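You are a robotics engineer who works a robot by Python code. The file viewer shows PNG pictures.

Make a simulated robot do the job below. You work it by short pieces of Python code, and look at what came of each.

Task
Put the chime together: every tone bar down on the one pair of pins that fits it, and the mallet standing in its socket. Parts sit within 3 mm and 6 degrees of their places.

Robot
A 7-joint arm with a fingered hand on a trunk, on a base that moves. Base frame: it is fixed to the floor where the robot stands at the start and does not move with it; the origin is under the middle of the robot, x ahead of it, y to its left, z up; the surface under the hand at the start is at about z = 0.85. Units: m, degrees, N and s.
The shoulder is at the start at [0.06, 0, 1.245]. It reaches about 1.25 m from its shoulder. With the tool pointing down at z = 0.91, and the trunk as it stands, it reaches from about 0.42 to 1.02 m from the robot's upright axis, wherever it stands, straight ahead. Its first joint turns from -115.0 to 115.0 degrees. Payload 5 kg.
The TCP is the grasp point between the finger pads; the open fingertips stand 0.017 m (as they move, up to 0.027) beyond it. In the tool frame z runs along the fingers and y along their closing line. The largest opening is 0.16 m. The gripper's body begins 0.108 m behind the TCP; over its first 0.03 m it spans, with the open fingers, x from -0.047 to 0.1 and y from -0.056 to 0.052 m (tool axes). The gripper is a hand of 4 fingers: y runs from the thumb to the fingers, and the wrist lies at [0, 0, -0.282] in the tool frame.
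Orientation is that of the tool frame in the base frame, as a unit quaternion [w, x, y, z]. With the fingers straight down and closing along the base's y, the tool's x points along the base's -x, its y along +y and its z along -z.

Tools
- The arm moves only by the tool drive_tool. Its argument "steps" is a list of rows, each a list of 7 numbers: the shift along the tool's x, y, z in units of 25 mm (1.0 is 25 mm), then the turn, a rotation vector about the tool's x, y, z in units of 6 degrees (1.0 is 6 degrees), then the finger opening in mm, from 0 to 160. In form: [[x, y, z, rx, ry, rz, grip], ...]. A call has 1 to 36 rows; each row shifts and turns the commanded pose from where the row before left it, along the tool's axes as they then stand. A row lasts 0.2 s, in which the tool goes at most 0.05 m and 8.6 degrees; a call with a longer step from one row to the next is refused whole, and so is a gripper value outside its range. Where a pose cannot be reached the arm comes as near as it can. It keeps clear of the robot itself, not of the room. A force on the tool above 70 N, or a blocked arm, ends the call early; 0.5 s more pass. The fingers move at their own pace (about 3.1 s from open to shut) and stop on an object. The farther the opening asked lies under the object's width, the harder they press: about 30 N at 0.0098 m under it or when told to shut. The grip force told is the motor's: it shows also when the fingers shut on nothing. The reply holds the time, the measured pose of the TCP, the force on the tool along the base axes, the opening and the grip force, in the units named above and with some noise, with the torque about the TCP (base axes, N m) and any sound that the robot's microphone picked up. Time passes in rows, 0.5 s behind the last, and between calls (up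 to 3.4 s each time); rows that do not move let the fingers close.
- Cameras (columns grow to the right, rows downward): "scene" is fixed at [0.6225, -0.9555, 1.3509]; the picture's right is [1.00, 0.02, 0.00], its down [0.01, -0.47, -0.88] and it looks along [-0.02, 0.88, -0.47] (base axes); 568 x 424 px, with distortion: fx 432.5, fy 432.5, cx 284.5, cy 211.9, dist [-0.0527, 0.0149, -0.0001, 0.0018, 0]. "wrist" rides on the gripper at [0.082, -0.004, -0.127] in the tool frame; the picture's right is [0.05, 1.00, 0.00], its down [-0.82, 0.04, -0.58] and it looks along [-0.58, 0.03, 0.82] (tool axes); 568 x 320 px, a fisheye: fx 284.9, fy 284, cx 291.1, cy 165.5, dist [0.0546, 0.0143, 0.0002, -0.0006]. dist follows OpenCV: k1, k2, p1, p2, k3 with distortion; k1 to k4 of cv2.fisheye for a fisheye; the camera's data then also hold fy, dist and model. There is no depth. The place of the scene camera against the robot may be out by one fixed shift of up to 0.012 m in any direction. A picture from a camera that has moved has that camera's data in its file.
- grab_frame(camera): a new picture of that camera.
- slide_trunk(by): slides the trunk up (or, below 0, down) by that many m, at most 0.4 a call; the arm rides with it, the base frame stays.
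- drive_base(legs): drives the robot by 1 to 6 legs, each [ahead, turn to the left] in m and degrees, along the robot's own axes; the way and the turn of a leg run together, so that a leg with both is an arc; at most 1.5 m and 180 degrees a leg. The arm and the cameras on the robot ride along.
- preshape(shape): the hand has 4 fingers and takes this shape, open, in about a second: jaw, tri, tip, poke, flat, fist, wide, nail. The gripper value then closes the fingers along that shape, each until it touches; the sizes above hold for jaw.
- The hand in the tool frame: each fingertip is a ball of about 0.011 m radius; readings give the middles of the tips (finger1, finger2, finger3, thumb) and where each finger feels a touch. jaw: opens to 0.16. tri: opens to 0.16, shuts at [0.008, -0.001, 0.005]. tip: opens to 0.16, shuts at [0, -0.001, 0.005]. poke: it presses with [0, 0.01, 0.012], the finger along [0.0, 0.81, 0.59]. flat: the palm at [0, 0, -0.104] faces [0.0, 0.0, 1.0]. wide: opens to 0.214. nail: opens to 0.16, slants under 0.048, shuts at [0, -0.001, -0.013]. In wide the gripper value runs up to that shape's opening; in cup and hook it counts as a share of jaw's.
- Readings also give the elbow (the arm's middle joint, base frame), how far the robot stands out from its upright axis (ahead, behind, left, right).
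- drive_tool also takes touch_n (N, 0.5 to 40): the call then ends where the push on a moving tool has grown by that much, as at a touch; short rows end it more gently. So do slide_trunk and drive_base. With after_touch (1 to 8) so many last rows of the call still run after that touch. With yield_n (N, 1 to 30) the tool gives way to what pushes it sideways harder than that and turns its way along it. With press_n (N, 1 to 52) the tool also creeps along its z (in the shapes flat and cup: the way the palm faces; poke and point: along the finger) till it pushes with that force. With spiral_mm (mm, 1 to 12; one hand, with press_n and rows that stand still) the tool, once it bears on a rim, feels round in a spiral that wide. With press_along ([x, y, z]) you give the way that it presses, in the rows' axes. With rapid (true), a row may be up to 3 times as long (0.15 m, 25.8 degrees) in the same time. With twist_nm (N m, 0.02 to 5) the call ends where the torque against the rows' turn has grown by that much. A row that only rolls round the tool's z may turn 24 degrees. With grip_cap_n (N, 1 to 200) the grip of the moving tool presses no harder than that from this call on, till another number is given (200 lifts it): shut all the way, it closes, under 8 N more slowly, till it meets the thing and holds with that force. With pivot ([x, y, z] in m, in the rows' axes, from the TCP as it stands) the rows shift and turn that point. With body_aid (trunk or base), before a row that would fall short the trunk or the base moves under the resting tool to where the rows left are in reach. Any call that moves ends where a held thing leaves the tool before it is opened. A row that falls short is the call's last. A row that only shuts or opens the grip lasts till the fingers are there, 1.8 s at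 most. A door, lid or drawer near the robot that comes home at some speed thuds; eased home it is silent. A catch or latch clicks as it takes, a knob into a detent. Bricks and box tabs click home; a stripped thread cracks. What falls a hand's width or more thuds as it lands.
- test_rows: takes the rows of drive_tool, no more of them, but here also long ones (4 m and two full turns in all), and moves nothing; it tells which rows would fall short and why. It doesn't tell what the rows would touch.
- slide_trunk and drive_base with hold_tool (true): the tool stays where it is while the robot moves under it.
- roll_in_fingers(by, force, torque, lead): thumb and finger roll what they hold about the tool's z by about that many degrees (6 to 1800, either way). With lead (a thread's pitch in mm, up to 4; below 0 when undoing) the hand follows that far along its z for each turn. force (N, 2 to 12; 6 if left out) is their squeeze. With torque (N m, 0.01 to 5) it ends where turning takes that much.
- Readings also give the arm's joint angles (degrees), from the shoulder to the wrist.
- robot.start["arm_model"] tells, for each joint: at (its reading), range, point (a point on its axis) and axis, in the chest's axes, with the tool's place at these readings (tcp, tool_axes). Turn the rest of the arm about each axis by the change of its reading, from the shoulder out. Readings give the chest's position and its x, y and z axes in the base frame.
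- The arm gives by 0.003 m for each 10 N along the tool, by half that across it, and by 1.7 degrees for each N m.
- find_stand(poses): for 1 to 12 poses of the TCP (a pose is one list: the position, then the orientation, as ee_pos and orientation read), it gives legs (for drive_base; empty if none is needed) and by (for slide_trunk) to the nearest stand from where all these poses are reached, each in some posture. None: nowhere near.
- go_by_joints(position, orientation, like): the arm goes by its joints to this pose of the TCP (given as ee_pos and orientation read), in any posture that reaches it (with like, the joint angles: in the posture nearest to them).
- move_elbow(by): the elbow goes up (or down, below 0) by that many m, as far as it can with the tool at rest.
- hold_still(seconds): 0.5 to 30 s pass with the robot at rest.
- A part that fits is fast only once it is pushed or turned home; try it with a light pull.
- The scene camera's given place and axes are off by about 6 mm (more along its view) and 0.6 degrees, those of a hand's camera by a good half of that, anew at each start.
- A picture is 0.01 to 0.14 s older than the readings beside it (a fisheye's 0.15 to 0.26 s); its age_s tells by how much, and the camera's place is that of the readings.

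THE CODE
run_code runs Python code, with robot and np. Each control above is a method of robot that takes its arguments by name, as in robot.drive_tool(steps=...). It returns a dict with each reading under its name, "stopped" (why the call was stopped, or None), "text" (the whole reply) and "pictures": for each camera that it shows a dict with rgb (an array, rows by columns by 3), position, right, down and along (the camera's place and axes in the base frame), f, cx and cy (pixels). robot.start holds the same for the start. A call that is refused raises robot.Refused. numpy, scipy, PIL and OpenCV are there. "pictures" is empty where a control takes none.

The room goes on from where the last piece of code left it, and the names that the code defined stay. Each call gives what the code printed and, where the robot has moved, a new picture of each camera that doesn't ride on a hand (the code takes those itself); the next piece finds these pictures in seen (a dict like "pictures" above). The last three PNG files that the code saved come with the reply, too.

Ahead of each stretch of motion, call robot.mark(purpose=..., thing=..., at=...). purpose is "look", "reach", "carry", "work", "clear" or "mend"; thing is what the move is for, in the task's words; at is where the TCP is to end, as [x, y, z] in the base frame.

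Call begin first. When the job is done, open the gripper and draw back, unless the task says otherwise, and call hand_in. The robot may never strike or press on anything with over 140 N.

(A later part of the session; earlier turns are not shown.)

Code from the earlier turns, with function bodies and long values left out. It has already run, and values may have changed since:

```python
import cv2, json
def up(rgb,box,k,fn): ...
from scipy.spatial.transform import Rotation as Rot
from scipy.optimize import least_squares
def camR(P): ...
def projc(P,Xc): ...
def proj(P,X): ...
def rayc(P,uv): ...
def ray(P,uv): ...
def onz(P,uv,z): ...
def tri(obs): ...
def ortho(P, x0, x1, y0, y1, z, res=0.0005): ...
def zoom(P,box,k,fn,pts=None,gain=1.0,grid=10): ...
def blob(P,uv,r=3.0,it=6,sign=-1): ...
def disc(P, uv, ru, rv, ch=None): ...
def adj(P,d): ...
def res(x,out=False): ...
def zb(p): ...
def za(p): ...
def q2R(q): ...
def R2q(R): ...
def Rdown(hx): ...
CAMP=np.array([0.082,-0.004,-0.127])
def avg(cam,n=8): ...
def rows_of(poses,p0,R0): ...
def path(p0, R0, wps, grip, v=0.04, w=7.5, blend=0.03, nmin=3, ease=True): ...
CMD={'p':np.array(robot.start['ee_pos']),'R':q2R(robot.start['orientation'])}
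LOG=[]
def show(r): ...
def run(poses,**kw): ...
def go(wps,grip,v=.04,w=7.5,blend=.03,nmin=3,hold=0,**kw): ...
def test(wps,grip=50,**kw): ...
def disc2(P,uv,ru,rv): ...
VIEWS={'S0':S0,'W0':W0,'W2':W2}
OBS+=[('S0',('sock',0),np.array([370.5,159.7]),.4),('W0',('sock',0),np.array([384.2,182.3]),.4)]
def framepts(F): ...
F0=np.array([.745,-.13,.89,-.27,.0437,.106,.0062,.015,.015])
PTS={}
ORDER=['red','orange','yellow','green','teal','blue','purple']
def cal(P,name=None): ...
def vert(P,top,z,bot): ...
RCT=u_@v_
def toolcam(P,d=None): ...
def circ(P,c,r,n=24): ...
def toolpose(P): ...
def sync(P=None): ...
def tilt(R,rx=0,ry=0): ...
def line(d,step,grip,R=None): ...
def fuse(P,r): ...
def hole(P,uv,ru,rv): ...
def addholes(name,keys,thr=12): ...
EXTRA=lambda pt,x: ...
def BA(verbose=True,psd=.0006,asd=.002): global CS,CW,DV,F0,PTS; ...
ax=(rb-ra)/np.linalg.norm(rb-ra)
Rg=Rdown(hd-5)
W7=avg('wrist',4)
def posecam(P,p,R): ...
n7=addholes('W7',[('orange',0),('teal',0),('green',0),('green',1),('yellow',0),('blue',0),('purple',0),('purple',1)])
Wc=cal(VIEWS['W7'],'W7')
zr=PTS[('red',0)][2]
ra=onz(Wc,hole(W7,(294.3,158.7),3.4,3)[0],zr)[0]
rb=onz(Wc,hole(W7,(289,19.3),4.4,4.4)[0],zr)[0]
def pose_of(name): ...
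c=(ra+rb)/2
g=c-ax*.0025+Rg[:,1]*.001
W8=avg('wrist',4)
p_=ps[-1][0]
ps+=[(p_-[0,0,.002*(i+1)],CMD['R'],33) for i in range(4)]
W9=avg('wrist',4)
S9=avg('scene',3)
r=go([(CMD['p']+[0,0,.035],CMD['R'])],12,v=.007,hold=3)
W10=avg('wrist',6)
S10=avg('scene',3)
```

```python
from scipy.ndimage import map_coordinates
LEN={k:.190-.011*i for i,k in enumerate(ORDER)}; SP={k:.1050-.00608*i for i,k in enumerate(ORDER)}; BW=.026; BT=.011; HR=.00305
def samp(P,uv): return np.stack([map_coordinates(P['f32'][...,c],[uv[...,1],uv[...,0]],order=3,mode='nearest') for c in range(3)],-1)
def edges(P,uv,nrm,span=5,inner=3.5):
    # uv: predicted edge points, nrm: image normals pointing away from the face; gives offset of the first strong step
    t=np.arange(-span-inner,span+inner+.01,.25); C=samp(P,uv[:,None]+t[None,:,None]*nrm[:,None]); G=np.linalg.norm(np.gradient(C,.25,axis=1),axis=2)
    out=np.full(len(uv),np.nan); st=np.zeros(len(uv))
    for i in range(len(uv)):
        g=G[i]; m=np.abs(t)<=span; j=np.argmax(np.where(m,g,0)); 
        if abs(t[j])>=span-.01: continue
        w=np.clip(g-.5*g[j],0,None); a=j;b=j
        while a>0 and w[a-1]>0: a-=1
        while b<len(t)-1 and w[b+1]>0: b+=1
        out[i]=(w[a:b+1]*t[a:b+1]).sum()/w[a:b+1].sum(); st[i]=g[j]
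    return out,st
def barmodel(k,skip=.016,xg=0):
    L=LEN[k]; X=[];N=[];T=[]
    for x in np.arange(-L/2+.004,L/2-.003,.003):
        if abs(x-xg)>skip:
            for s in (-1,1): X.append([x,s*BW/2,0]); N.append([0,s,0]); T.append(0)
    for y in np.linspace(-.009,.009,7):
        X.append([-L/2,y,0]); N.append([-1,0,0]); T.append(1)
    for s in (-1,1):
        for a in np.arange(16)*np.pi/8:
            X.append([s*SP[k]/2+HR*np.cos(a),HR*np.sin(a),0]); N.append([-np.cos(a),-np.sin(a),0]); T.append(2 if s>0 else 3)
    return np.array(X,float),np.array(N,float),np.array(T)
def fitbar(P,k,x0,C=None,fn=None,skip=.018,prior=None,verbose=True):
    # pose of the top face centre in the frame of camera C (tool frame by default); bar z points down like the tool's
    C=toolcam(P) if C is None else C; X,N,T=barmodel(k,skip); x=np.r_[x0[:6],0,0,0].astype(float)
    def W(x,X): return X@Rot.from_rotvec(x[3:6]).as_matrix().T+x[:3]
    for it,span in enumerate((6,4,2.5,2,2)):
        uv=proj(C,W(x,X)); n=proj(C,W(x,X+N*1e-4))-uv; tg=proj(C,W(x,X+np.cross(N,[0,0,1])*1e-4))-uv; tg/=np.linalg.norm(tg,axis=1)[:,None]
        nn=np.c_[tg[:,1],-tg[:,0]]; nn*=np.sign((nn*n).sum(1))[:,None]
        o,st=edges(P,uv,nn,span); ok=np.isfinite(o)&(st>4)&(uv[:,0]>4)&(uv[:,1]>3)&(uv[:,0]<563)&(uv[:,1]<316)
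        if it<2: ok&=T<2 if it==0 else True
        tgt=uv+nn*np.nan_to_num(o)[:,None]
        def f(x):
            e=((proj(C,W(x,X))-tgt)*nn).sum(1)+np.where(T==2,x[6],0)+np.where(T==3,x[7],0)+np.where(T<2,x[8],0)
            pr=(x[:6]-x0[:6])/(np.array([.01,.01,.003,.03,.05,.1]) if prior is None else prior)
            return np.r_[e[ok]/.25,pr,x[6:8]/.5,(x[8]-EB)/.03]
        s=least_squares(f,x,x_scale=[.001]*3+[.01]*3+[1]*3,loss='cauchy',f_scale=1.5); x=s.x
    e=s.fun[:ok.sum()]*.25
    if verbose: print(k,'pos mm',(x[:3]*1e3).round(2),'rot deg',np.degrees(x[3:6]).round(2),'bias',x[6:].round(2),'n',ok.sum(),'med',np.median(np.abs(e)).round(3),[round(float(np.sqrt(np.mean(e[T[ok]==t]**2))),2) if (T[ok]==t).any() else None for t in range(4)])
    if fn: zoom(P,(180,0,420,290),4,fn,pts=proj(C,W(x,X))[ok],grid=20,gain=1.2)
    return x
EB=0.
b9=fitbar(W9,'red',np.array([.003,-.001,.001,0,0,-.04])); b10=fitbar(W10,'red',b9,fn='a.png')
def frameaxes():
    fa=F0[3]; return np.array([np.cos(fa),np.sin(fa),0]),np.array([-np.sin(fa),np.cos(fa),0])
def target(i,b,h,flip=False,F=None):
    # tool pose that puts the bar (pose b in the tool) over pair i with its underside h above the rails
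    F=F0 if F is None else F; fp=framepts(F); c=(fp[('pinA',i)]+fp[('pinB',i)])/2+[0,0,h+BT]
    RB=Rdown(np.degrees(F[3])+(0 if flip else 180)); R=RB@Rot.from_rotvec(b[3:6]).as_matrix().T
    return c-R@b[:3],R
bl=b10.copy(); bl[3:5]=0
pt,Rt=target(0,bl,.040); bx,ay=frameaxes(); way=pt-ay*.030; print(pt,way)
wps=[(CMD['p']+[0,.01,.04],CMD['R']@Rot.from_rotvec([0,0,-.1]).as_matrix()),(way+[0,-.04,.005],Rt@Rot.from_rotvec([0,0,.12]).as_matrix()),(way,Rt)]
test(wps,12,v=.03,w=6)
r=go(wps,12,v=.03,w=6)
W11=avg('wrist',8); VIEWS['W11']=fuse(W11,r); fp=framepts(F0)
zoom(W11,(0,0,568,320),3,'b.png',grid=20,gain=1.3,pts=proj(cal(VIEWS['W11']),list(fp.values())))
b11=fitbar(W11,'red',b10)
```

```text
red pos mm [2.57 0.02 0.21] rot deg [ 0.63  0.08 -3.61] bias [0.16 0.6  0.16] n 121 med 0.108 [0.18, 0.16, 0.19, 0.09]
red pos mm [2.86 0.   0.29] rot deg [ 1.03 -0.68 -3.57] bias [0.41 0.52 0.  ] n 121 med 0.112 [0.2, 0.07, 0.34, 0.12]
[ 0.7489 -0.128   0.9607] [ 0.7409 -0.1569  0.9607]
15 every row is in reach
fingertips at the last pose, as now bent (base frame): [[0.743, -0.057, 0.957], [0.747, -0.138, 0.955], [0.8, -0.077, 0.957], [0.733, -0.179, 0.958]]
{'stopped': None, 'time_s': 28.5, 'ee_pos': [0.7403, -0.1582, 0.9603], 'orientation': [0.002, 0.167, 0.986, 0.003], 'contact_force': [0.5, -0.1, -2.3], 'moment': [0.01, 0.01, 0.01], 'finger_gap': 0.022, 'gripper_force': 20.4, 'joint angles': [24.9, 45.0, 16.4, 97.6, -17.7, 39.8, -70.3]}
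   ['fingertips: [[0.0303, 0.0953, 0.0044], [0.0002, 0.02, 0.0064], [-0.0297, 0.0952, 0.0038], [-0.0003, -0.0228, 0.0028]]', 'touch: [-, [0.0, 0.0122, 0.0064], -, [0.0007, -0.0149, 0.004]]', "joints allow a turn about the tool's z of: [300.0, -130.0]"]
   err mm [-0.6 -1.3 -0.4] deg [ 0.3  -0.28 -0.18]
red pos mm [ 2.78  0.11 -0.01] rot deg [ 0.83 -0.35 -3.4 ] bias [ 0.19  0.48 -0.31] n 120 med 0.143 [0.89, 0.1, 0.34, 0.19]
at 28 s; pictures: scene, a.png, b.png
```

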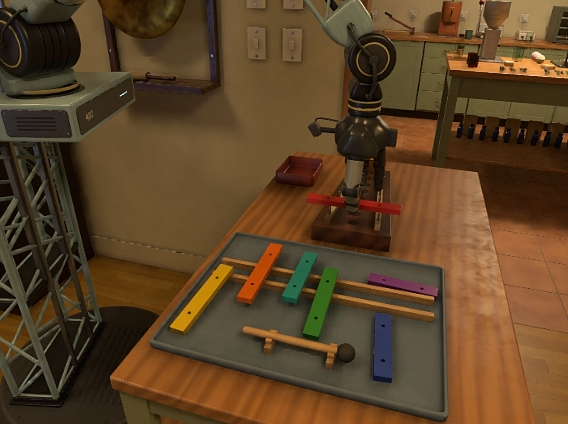

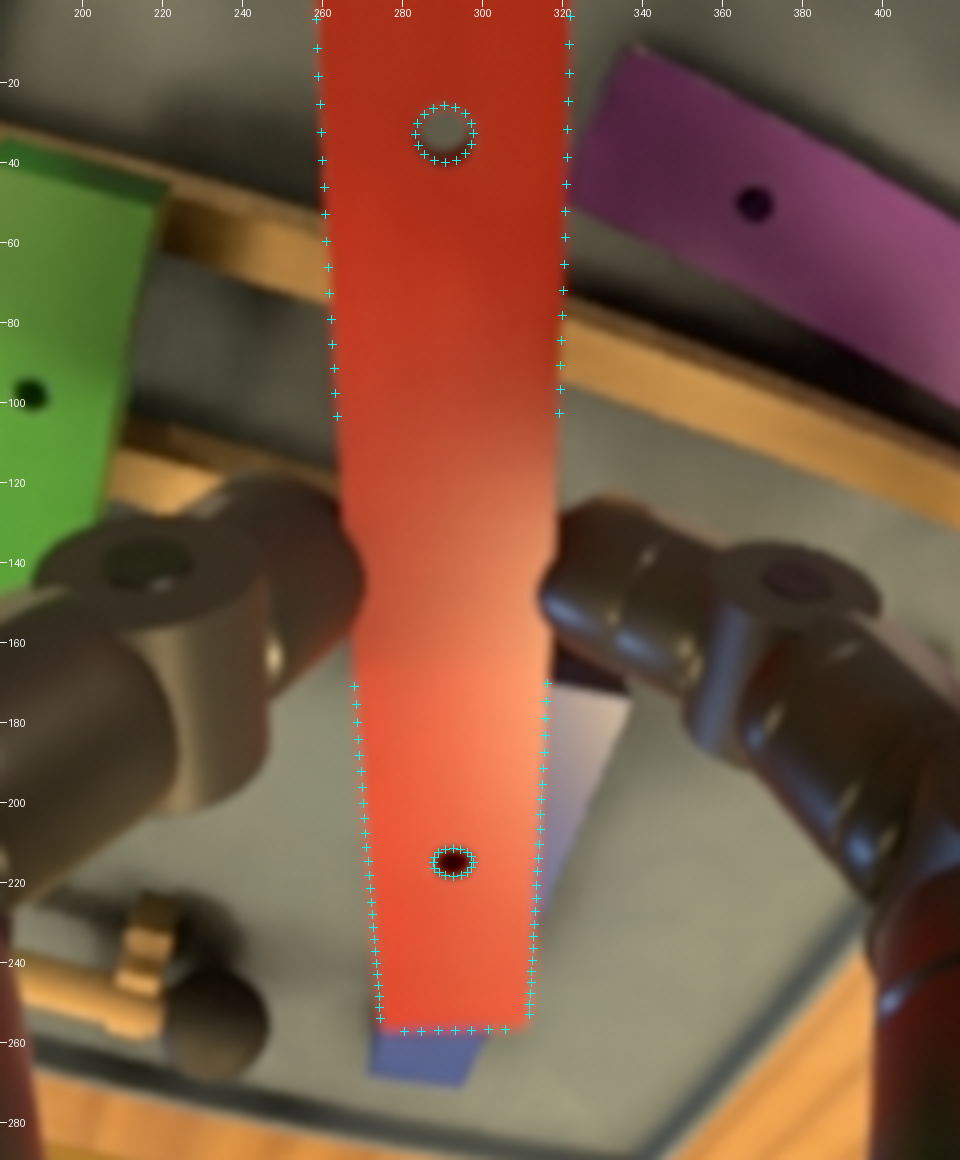

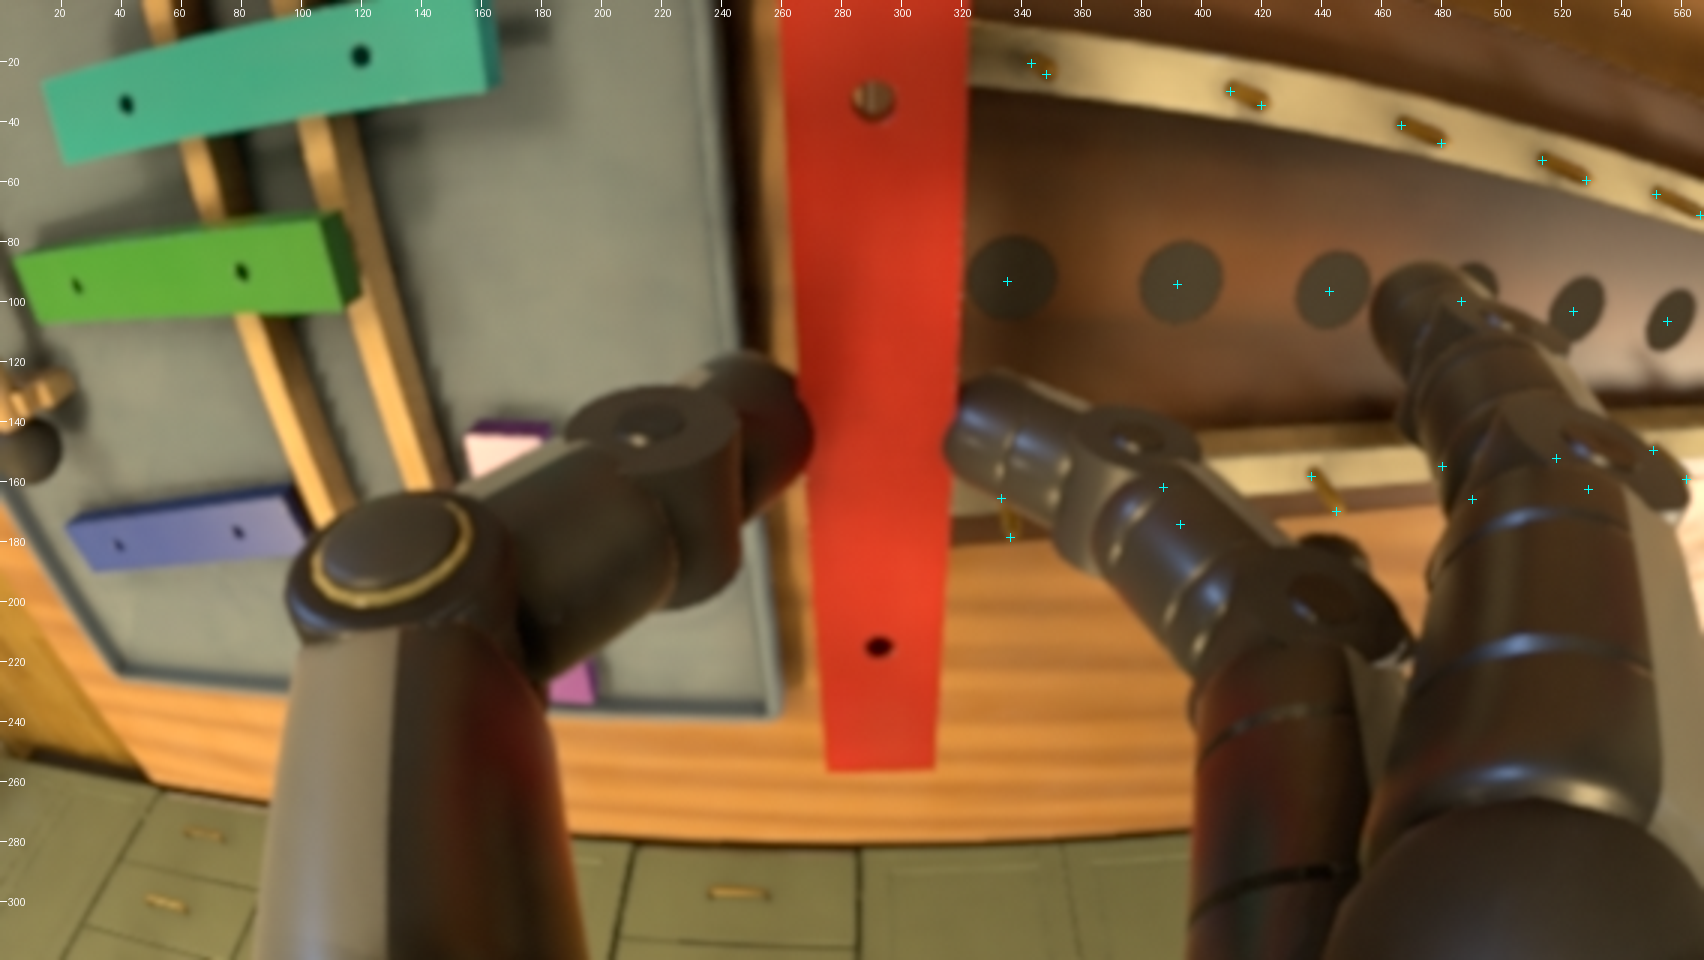

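```python
zoom(W11,(315,0,480,60),10,'a.png',grid=10,gain=1.3)
zoom(W11,(310,130,480,190),10,'b.png',grid=10,gain=1.6)
```

```text
at 28 s; pictures: a.png, b.png
```

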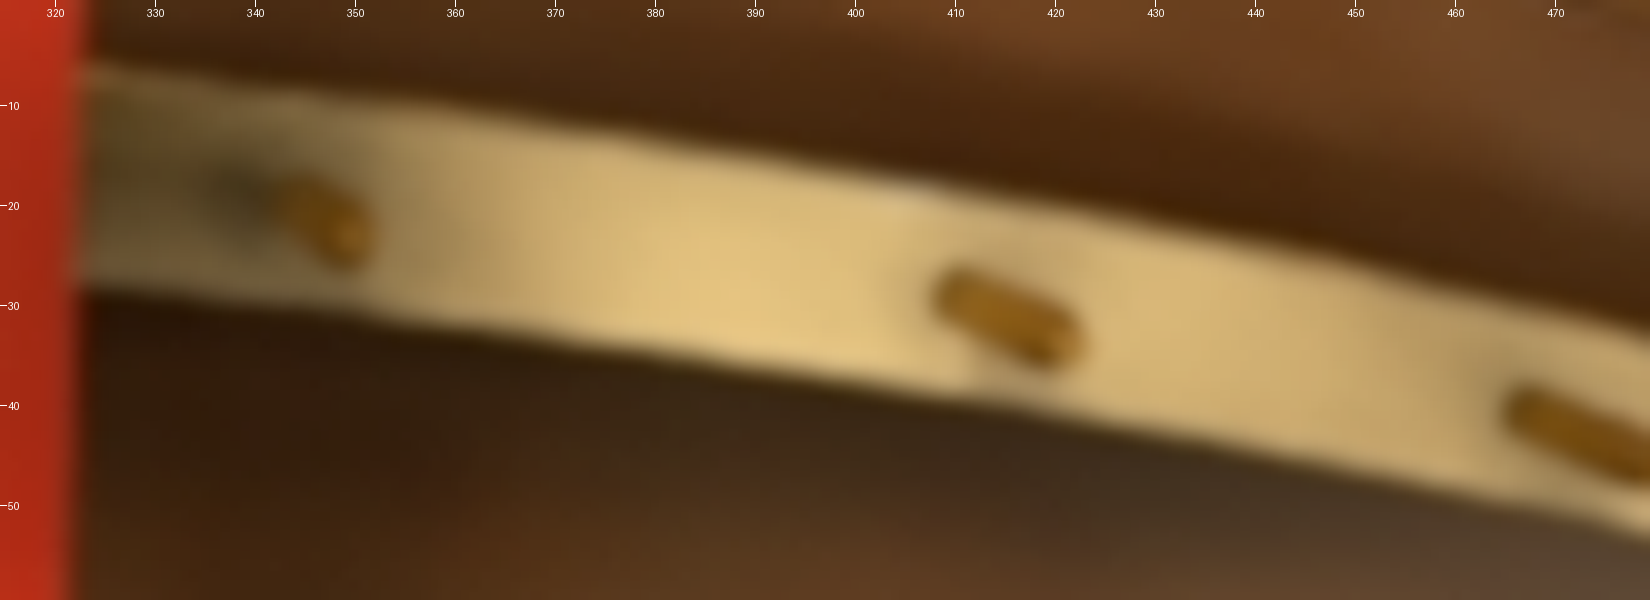

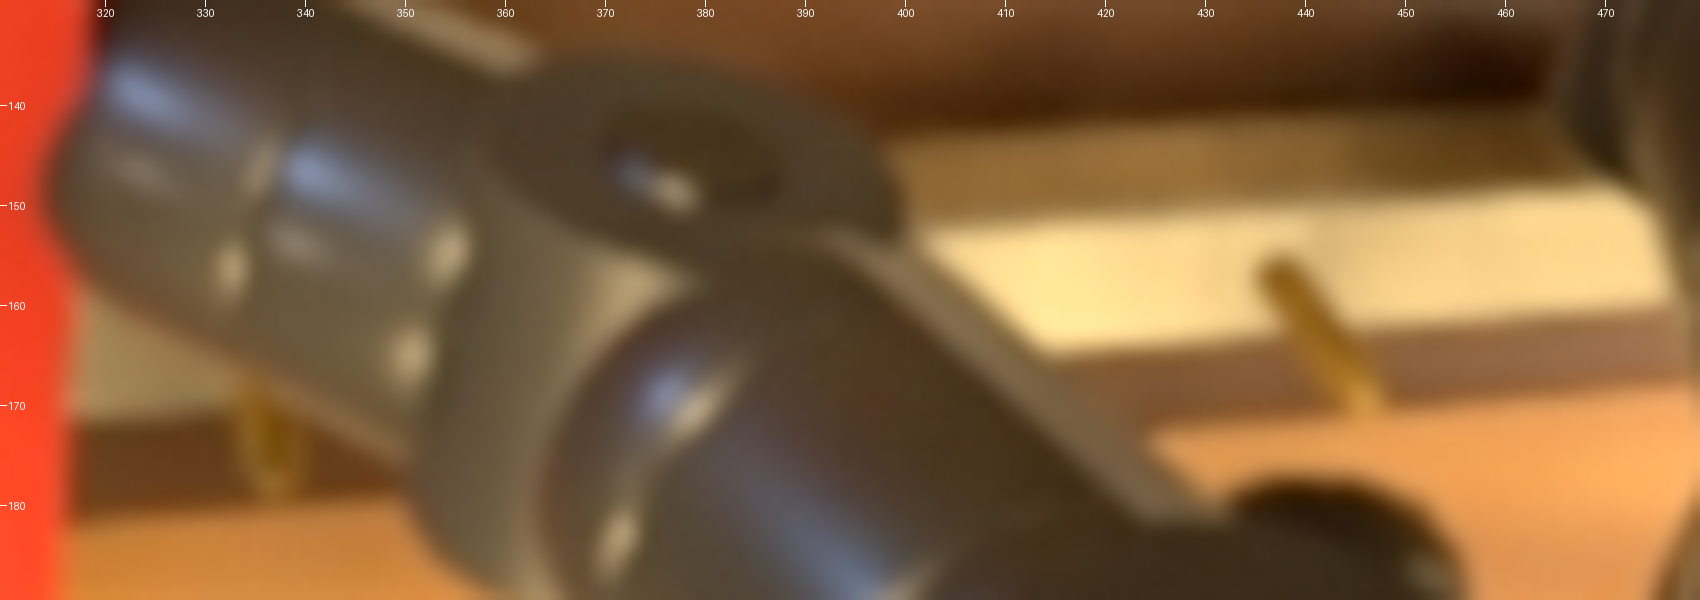

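```python
HANDPOLY=[[(270,145),(262,122),(248,115),(228,122),(222,128),(190,138),(152,163),(125,165),(95,195),(100,215),(85,320),(196,320),(184,235),(190,228),(222,203),(246,195),(247,173),(265,160)],
[(313,148),(320,128),(335,122),(363,135),(385,135),(400,150),(430,178),(450,178),(470,210),(460,320),(398,320),(396,228),(372,195),(352,182),(350,174),(318,160)],
[(455,105),(462,90),(478,86),(520,100),(545,130),(568,165),(568,320),(440,320),(475,200),(475,150),(465,130)]]
def boxhull(C,R,p,L,Wd,T):
    t=np.linspace(-L/2,L/2,14); X=np.array([[x,y,z] for x in t for y in (-Wd/2,Wd/2) for z in (0,T)])
    uv=proj(C,X@R.T+p).reshape(14,4,2); return [cv2.convexHull(uv[i:i+2].reshape(-1,2).astype(np.float32)).reshape(-1,2) for i in range(13)]
def mkmask(polys,d=4):
    m=np.zeros((320,568),np.uint8)
    for q in polys: cv2.fillPoly(m,[np.round(np.array(q)).astype(np.int32)],1)
    return cv2.dilate(m,cv2.getStructuringElement(cv2.MORPH_ELLIPSE,(2*d+1,2*d+1)))
SH=np.array([.042,.1050,.00608,.0152,.0118,.014,.002,.0145,0.]) # pitch,s0,ds,rail h,disc r,rail w,pin r,pin h,edge bias
def framemodel(sh,cam):
    # cam: camera place in frame coordinates; gives points, outward normals, tangents, type
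    pit,s0,ds,hr,Rd,Rw,rp,hp=sh[:8]; X=[];N=[];TG=[];T=[]; Z=np.array([0,0,1.])
    def add(x,n,tg,t): X.append(x);N.append(n);TG.append(tg);T.append(t)
    for i in range(7):
        for a in np.arange(20)*np.pi/10:
            n=np.array([np.cos(a),np.sin(a),0]); add(np.array([0,i*pit,-hr])+Rd*n,n,np.cross(Z,n),0)
        for s in (-1,1):
            b=np.array([s*(s0-ds*i)/2,i*pit,0]); d=cam-b; d[2]=0; d/=np.linalg.norm(d); e=np.cross(Z,d)
            for a in (-1.1,-.55,0,.55,1.1):
                n=d*np.cos(a)+e*np.sin(a); add(b+rp*n,n,np.cross(Z,n),1)
            for z in (.002,.005,.008,.011):
                for q in (-1,1): add(b+q*rp*e+z*Z,q*e,Z,2)
            t=b+hp*Z; v=cam-t; v/=np.linalg.norm(v); up=np.cross(v,e); up*=np.sign(up[2])
            for a in (-.6,0,.6):
                n=up*np.cos(a)+e*np.sin(a); add(t+rp*n,n,np.cross(v,n),3)
    for s in (-1,1):
        tg=np.array([-s*ds/2,pit,0]); tg/=np.linalg.norm(tg); n=np.cross(tg,Z)
        for u in np.arange(-.3,6.35,.1):
            if abs(u-round(u))<.15: continue
            b=np.array([s*(s0-ds*u)/2,u*pit,0]); add(b+n*Rw/2,n,tg,4); add(b-n*Rw/2,-n,tg,5)
    return np.array(X),np.array(N),np.array(TG),np.array(T)
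def F2w(F): return Rot.from_rotvec([0,0,F[3]]).as_matrix(),np.array([F[0],F[1],F[2]+F[7]])
def fitframe(P,p,R,polys,placed=(),free=False,fn=None,zsd=.001,asd=.004):
    # refines the tool pose (p,R) against the frame standing at F0
    global SH
    RF,pF=F2w(F0); x=np.zeros(6); sh=SH.copy()
    def cam(x):
        C=posecam(P,p+x[:3],Rot.from_rotvec(x[3:6]).as_matrix()@R); Q=dict(C); Q['position']=RF.T@(C['position']-pF); Q['right'],Q['down'],Q['along']=(RF.T@camR(C)).T; return Q
    C=cam(x); pl=list(polys)
    for i in placed: pl+=boxhull(C,np.eye(3),np.array([0,i*SH[0],0]),LEN[ORDER[i]],BW,BT)
    m=mkmask(pl)
    for it,span in enumerate((4,2.5,1.6,1.6)):
        C=cam(x); X,N,TG,T=framemodel(sh,C['position']); uv=proj(C,X); n=proj(C,X+N*1e-4)-uv; tg=proj(C,X+TG*1e-4)-uv; tg/=np.linalg.norm(tg,axis=1)[:,None]
        nn=np.c_[tg[:,1],-tg[:,0]]; nn*=np.sign((nn*n).sum(1))[:,None]
        ok=(uv[:,0]>4)&(uv[:,1]>3)&(uv[:,0]<563)&(uv[:,1]<316); iu=np.clip(np.round(uv).astype(int),0,[567,319]); ok&=m[iu[:,1],iu[:,0]]==0
        if it==0: ok&=np.isin(T,(0,4))
        o=np.full(len(X),np.nan); st=np.zeros(len(X)); o[ok],st[ok]=edges(P,uv[ok],nn[ok],span,2); ok&=np.isfinite(o)&(st>3)
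        tgt=uv+nn*np.nan_to_num(o)[:,None]; sg=np.array([.2,.25,.25,.5,.2,.45])[T]*np.sqrt(1+(10/np.maximum(st,1))**2); c0=C['position']
        fr=free and it>=1
        def f(y):
            Xs=framemodel(y[6:],c0)[0] if fr else X
            e=((proj(cam(y[:6]),Xs[ok])-tgt[ok])*nn[ok]).sum(1)
            return np.r_[e/sg[ok],y[:3]/[.003,.003,zsd],y[3:6]/[asd,asd,.02],((y[6:]-SH)/[.00002,.0001,.00003,.001,.002,.002,.001,.003,1]) if fr else []]
        s=least_squares(f,np.r_[x,sh] if fr else x,x_scale=.001,loss='cauchy',f_scale=1.5); x=s.x[:6]
        if fr: sh=s.x[6:]
    e=s.fun[:ok.sum()]*sg[ok]; sd=np.sqrt(np.diag(np.linalg.pinv(s.jac.T@s.jac)))
    print('frame fit: shift mm',(x[:3]*1e3).round(2),'turn deg',np.degrees(x[3:6]).round(2),'sd',(sd[:3]*1e3).round(2),np.degrees(sd[3:6]).round(2),'n',[(int((T[ok]==t).sum()),round(float(np.median(e[T[ok]==t])),2),round(float(np.median(np.abs(e[T[ok]==t]))),2)) for t in range(6) if (T[ok]==t).any()])
    if free: print('shape mm',(sh*1e3).round(2)); SH=sh
    if fn: zoom(P,(150,0,568,230),4,fn,pts=proj(cam(x),framemodel(sh,c0)[0])[ok],grid=20,gain=1.3)
    return p+x[:3],Rot.from_rotvec(x[3:6]).as_matrix()@R
def barpoly(P,k,b): return boxhull(toolcam(P),Rot.from_rotvec(b[3:6]).as_matrix(),b[:3],LEN[k],BW,BT)
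p11,R11=toolpose(VIEWS['W11'])
pf,Rf=fitframe(W11,p11,R11,HANDPOLY+barpoly(W11,'red',b11),free=True)
pf,Rf=fitframe(W11,p11,R11,HANDPOLY+barpoly(W11,'red',b11),free=True,fn='a.png')
print(p11,pf,CMD['p'])
```

```text
frame fit: shift mm [ 0.08 -0.97  1.45] turn deg [-0.19 -0.15  0.03] sd [0.13 0.07 0.27] [0.06 0.11 0.03] n [(76, -0.01, 0.15), (30, 0.06, 0.08), (49, -0.06, 0.1), (18, -0.01, 0.37), (41, 0.06, 0.09), (42, -0.18, 0.18)]
shape mm [ 42.   104.97   6.07  13.89  10.84  12.43   1.99  13.95   0.  ]
frame fit: shift mm [ 0.11 -0.97  1.41] turn deg [-0.17 -0.15  0.03] sd [0.13 0.07 0.26] [0.06 0.11 0.03] n [(76, -0.01, 0.15), (30, 0.06, 0.08), (49, -0.06, 0.1), (18, -0.02, 0.38), (41, 0.06, 0.09), (42, -0.18, 0.18)]
shape mm [ 42.01 104.93   6.06  13.87  10.84  12.43   1.99  13.95   0.  ]
[ 0.7402 -0.1578  0.961 ] [ 0.7403 -0.1588  0.9624] [ 0.7409 -0.1569  0.9607]
at 28 s; pictures: a.png
```

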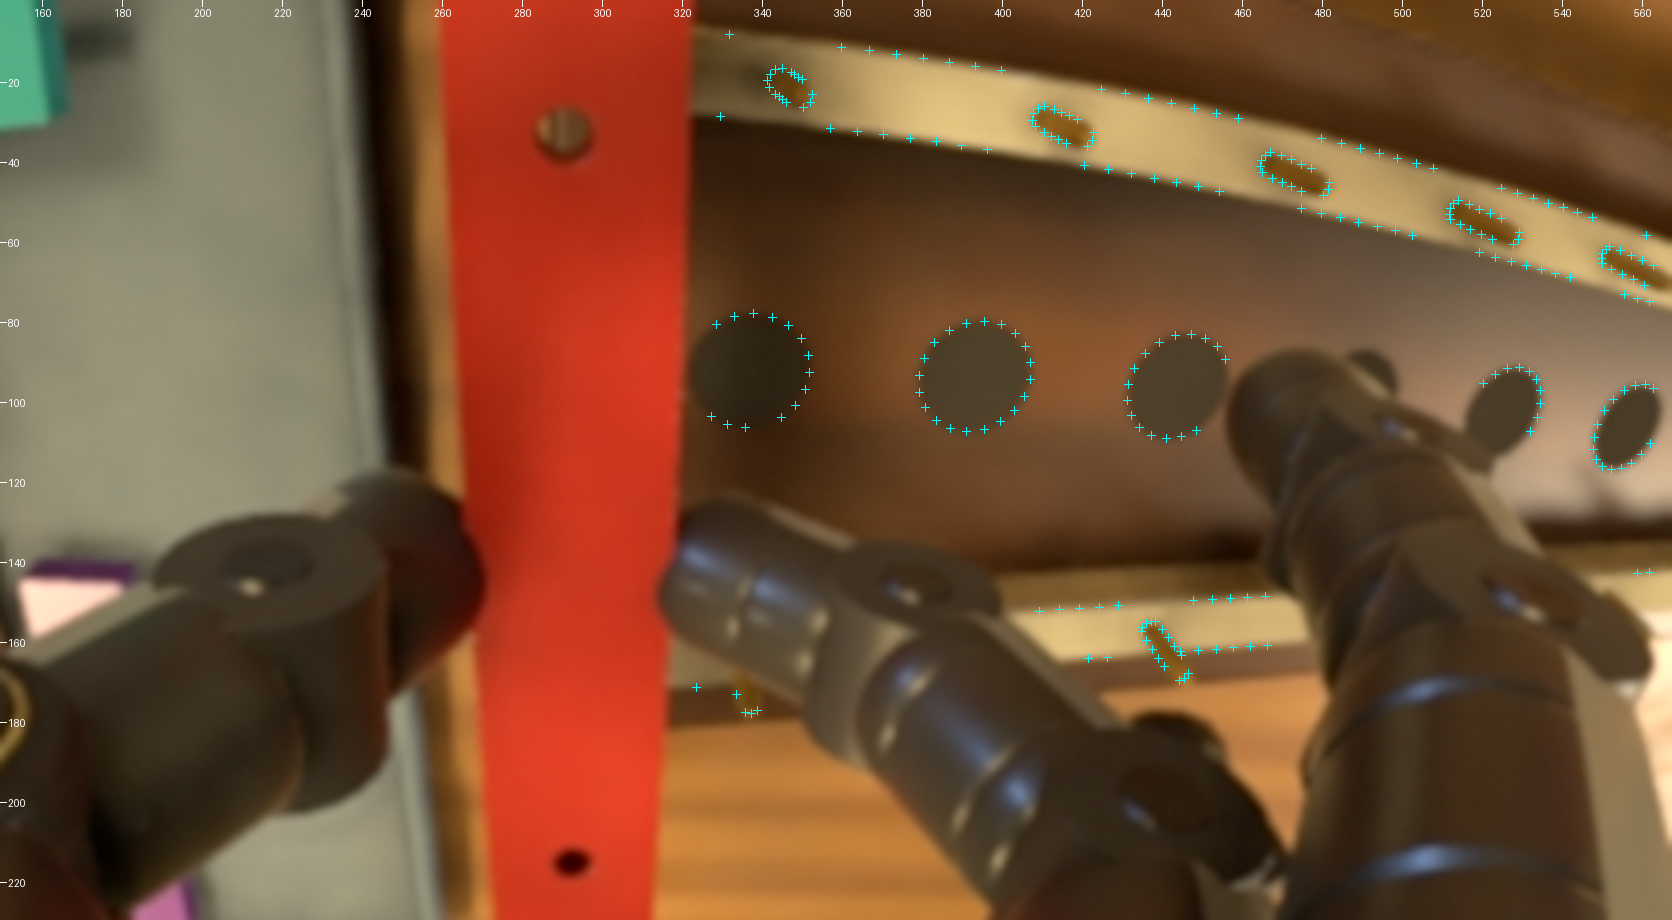

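```python
SH[:3]=[.042,.10492,.00607]
F0[4:7]=SH[:3]; ztop=F0[2]+F0[7]-.0013; F0[7]=.014; F0[2]=ztop-.014; F0[1]+=.0006; F0[8]=.016
def offs(i,k,b,pf,Rf):
    RF,pF=F2w(F0); Rb=Rf@Rot.from_rotvec(b[3:6]).as_matrix(); pb=pf+Rf@b[:3]; o=[]
    for s in (1,-1):
        h=RF.T@(pb+Rb@np.array([s*SP[k]/2,0,BT])-pF); h[:2]-=[np.sign(h[0])*(SH[1]-SH[2]*i)/2,i*SH[0]]; o.append(h*1e3)
    print('hole mouths from pins (along bar, across, height) near',o[0].round(2),'far',o[1].round(2),'roll',np.degrees(np.arcsin(Rb[2,1])).round(2)); return np.array(o)
def measure(i,k,b,placed,fn=None,n=6,poly=None,r=None):
    P=avg('wrist',n); Q=fuse(P,LOG[-1] if r is None else r); p,R=toolpose(Q); b=fitbar(P,k,b)
    pf,Rf=fitframe(P,p,R,(HANDPOLY if poly is None else poly)+barpoly(P,k,b),placed,fn=fn); o=offs(i,k,b,pf,Rf); return P,b,pf,Rf,o
def aim(i,b,h,pf,Rf,flip=False,level=1.):
    # commanded pose that takes the tool from its seen pose to the target
    pt,Rt=target(i,b,h,flip); dR=Rot.from_matrix(Rt@Rf.T).as_rotvec(); dR[:2]*=level
    R2=Rot.from_rotvec(dR).as_matrix(); Rt2=R2@Rf
    Bb=Rot.from_rotvec(b[3:6]).as_matrix(); m=b[:3]+Bb@np.array([0,0,BT]); pt=pt+Rt@m-Rt2@m
    print('aim: shift mm',((pt-pf)*1e3).round(2),'turn',np.degrees(dR).round(2))
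    return CMD['p']+pt-pf,R2@CMD['R']
pf,Rf=fitframe(W11,p11,R11,HANDPOLY+barpoly(W11,'red',b11)); offs(0,'red',b11,pf,Rf)
pa,Ra=aim(0,b11,.0205,pf,Rf,level=.7)
r=go([(pa+[0,0,.008]-ay*.004,Ra),(pa,Ra)],12,v=.012,blend=.008,hold=1)
W12,b12,pf,Rf,o=measure(0,'red',b11,(),'a.png')
zoom(W12,(265,10,320,60),14,'b.png',gain=1.5)
```

```text
frame fit: shift mm [ 0.13 -0.37  0.08] turn deg [-0.17 -0.14  0.03] sd [0.07 0.07 0.19] [0.05 0.08 0.02] n [(76, -0.0, 0.15), (30, 0.07, 0.09), (49, -0.05, 0.1), (18, -0.02, 0.38), (41, 0.06, 0.09), (42, -0.18, 0.18)]
hole mouths from pins (along bar, across, height) near [  0.13 -31.78  41.4 ] far [  0.2  -32.27  42.53] roll -0.73
aim: shift mm [  8.44  30.8  -21.49] turn [0.61 0.28 0.27]
{'stopped': None, 'time_s': 30.0, 'ee_pos': [0.7485, -0.1265, 0.9382], 'orientation': [-0.004, 0.165, 0.986, 0.005], 'contact_force': [0.3, -0.5, -1.7], 'moment': [0.06, 0.02, 0.0], 'finger_gap': 0.022, 'gripper_force': 20.2, 'joint angles': [22.2, 47.1, 16.1, 97.0, -17.9, 38.8, -68.1]}
   ['fingertips: [[0.0303, 0.0953, 0.0044], [0.0002, 0.02, 0.0064], [-0.0297, 0.0952, 0.0038], [-0.0003, -0.0228, 0.0028]]', 'touch: [-, [0.0, 0.012, 0.0064], -, [0.0009, -0.0145, 0.0033]]', "joints allow a turn about the tool's z of: [300.0, -130.0]"]
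   err mm [-0.8 -0.4 -1. ] deg [ 0.03  0.08 -0.23]
red pos mm [ 2.9   0.08 -0.34] rot deg [ 0.05 -0.23 -3.4 ] bias [ 0.26  0.45 -0.26] n 121 med 0.168 [0.25, 0.16, 0.34, 0.25]
frame fit: shift mm [-0.58 -0.73  1.35] turn deg [-0.02 -0.12  0.06] sd [0.07 0.07 0.18] [0.05 0.1  0.02] n [(52, -0.14, 0.23), (25, 0.12, 0.14), (41, 0.0, 0.16), (18, -0.4, 0.45), (36, 0.12, 0.12), (38, -0.35, 0.36)]
hole mouths from pins (along bar, across, height) near [-0.46 -0.08 21.74] far [-0.38 -0.04 21.58] roll 0.43
at 30 s; pictures: scene, a.png, b.png
```

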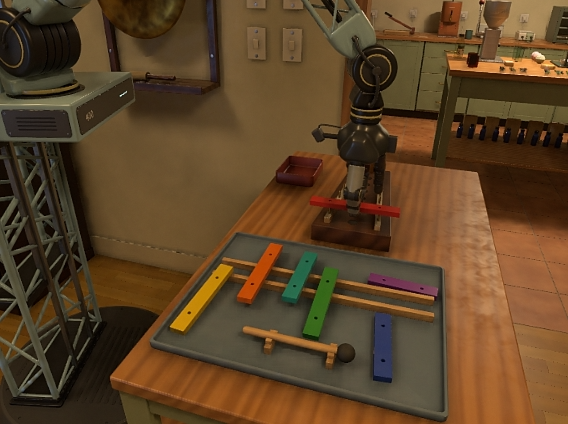

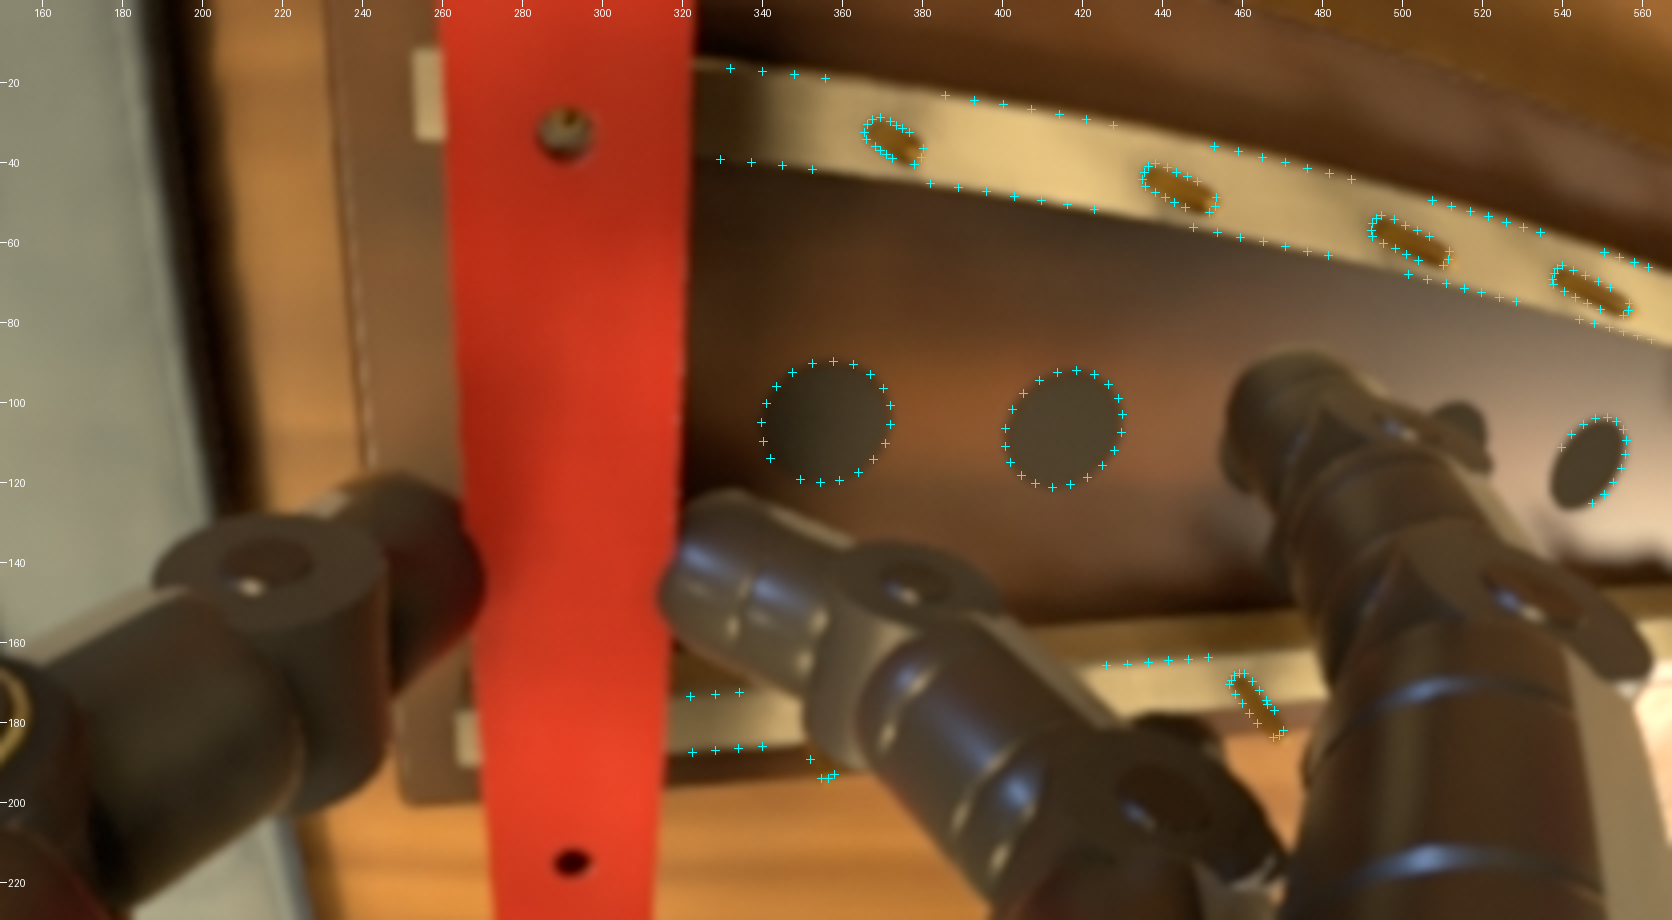

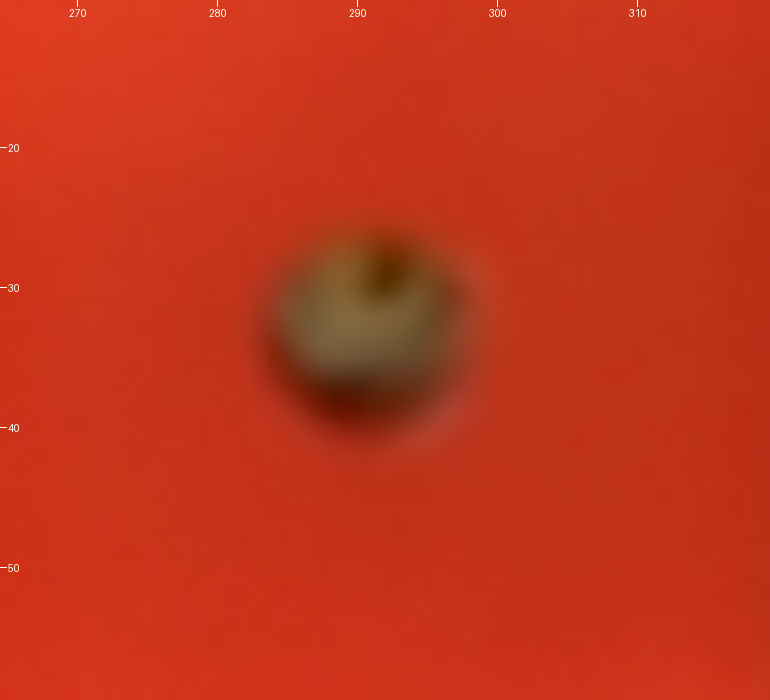

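```python
pa,Ra=aim(0,b12,.0180,pf,Rf,level=0)
ps=[(pa,Ra,12)]+[(pa-[0,0,.002*(j+1)],Ra,12) for j in range(8)]
r=run(ps,touch_n=3)
W13,b13,pf,Rf,o=measure(0,'red',b12,(),'a.png')
S13=avg('scene',3); zoom(S13,(295,170,425,260),10,'c.png',gain=1.6)
```

```text
aim: shift mm [ 0.42 -0.06 -3.66] turn [-0.    0.   -0.03]
{'stopped': None, 'time_s': 32.3, 'ee_pos': [0.7494, -0.1264, 0.9203], 'orientation': [-0.002, 0.163, 0.987, 0.006], 'contact_force': [0.0, 0.3, -1.0], 'moment': [0.06, -0.06, 0.01], 'finger_gap': 0.0219, 'gripper_force': 20.1, 'joint angles': [21.9, 48.6, 15.7, 96.8, -18.3, 37.3, -67.9]}
   ['fingertips: [[0.0303, 0.0953, 0.0044], [0.0002, 0.02, 0.0064], [-0.0297, 0.0952, 0.0038], [-0.0003, -0.0228, 0.0028]]', 'touch: [-, [-0.0004, 0.0117, 0.0061], [-0.0332, 0.0919, 0.006], [0.0007, -0.014, 0.0049]]', "joints allow a turn about the tool's z of: [300.0, -130.0]"]
   err mm [-0.4 -0.3  0.8] deg [ 0.11 -0.16  0.04]
red pos mm [ 2.78  0.   -0.2 ] rot deg [ 0.15 -0.28 -3.23] bias [-0.11  0.04 -0.04] n 118 med 0.198 [0.3, 0.08, 0.63, 0.42]
frame fit: shift mm [-0.38 -0.03  0.07] turn deg [-0.08 -0.03 -0.06] sd [0.06 0.06 0.14] [0.04 0.08 0.03] n [(41, -0.19, 0.2), (28, 0.12, 0.18), (34, -0.14, 0.21), (11, -0.26, 0.33), (30, 0.09, 0.1), (31, -0.16, 0.33)]
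hole mouths from pins (along bar, across, height) near [-0.04  1.03  1.28] far [0.04 0.79 1.24] roll 0.35
at 32 s; pictures: scene, a.png, c.png
```

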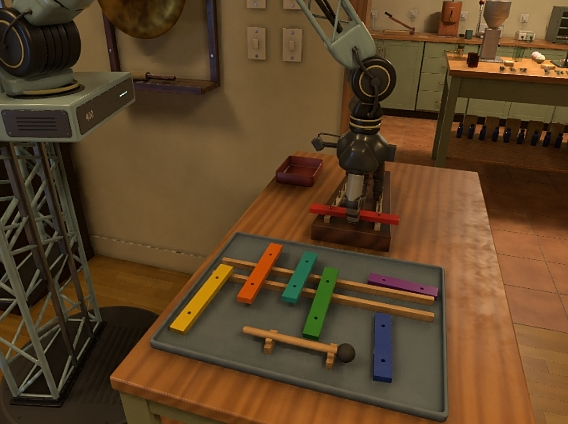

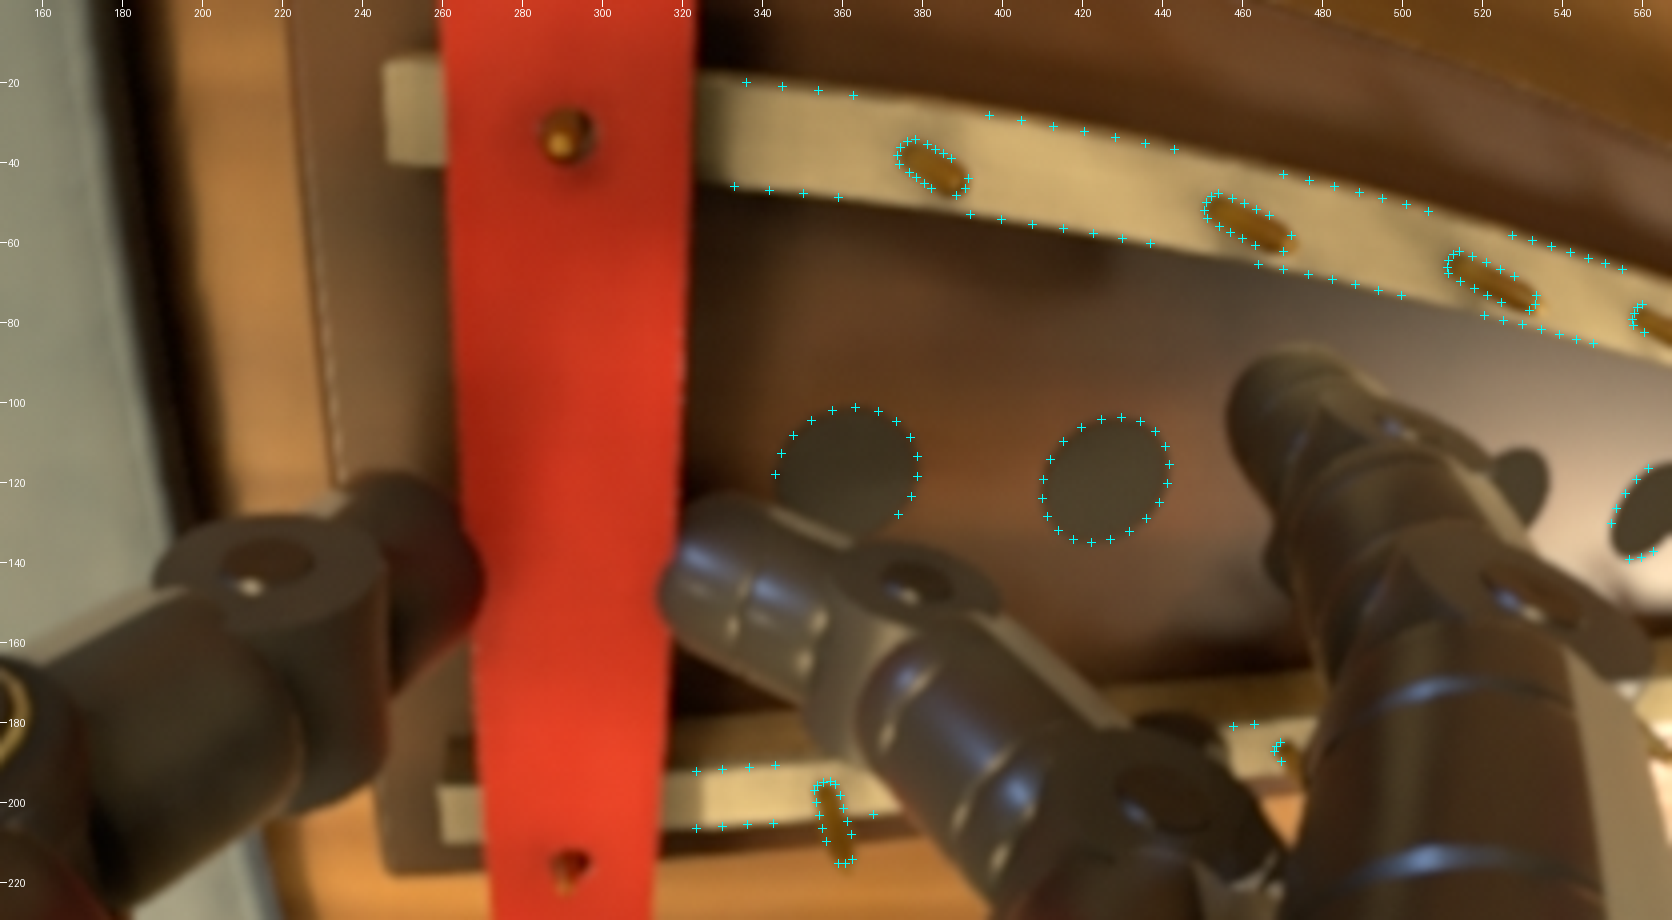

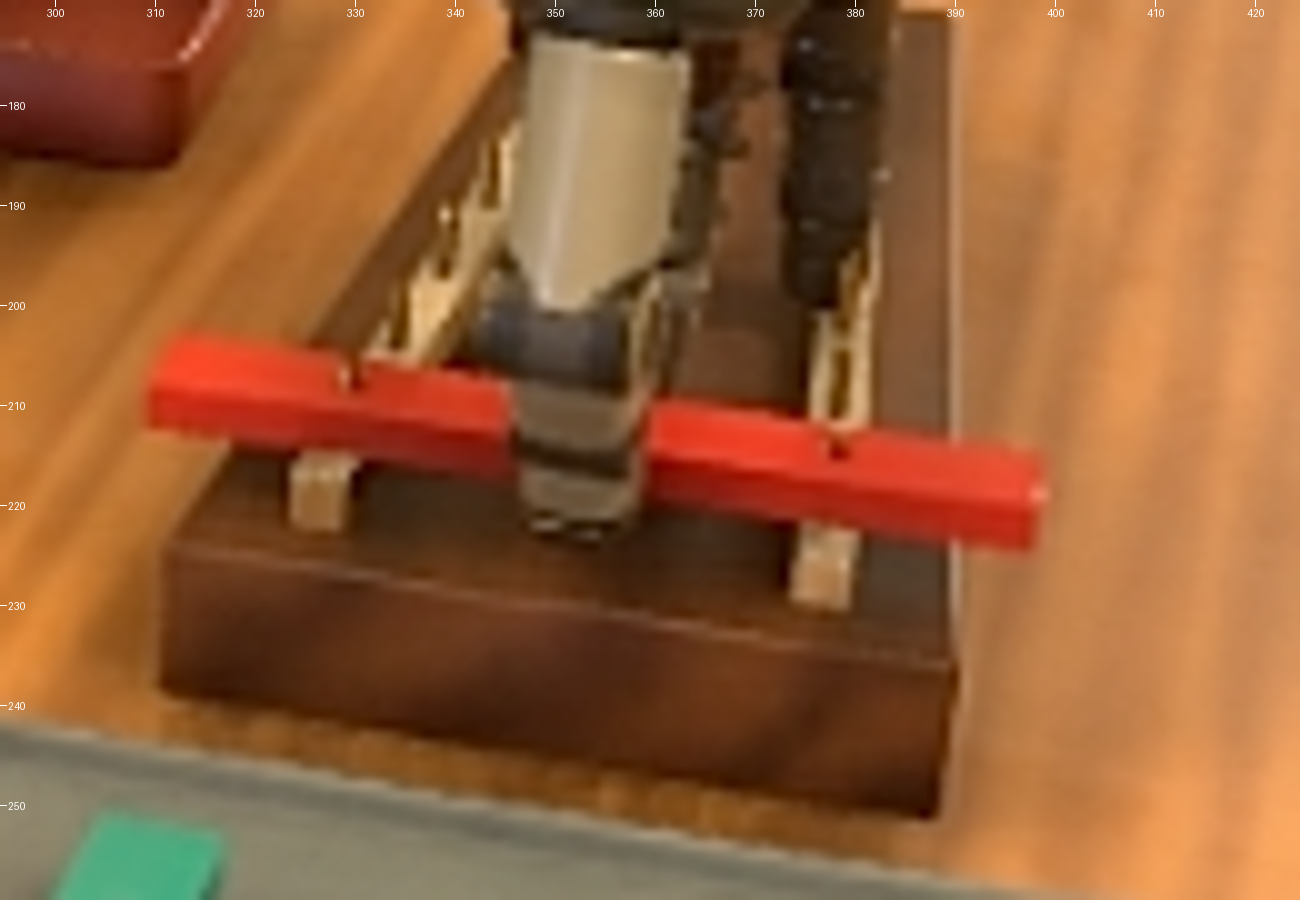

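```python
def barpose(k):
    h0,h1=PTS[(k,0)],PTS[(k,1)]; c=(h0+h1)/2; ax=(h1-h0)/np.linalg.norm(h1-h0); return c,ax,np.degrees(np.arctan2(ax[1],ax[0]))
robot.mark(purpose='clear',thing='red tone bar',at=[float(v) for v in CMD['p']+[0,0,.04]])
p0=CMD['p'].copy(); R0=CMD['R'].copy()
c,ax,hd=barpose('orange'); Rg=Rdown(hd+180); g=c.copy(); g[2]=c[2]+.0025
r=run([(p0,R0,30),(p0,R0,30),(p0+[0,0,.004],R0,30),(p0+[0,0,.014],R0,30),(p0+[0,0,.028],R0,32)])
W14=avg('wrist',4); zoom(W14,(150,0,568,260),3,'a.png',gain=1.3,grid=20)
wps=[(CMD['p']+[-.02,-.02,.025],Rdown(172)),(g+[0,0,.075],Rdown(hd+175)),(g+[0,0,.032],Rg)]
test(wps,35)
```

```text
{'stopped': None, 'time_s': 34.6, 'ee_pos': [0.7485, -0.1262, 0.9481], 'orientation': [-0.002, 0.163, 0.987, 0.005], 'contact_force': [-0.1, 0.7, 0.2], 'moment': [0.0, 0.01, 0.0], 'finger_gap': 0.0315, 'gripper_force': 0.0, 'joint angles': [22.4, 46.3, 16.4, 97.1, -17.7, 39.3, -68.2]}
   ['fingertips: [[0.0303, 0.1232, -0.0151], [0.001, 0.0266, 0.0059], [-0.0298, 0.1221, -0.0135], [0.0, -0.0286, 0.0036]]', "joints allow a turn about the tool's z of: [300.0, -130.0]"]
   err mm [-1.3 -0.1  0.6] deg [-0.01 -0.15  0.04]
15 every row is in reach
fingertips at the last pose, as now bent (base frame): [[0.432, -0.284, 0.93], [0.534, -0.282, 0.91], [0.449, -0.226, 0.928], [0.586, -0.296, 0.912]]
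at 35 s; pictures: scene, a.png
```

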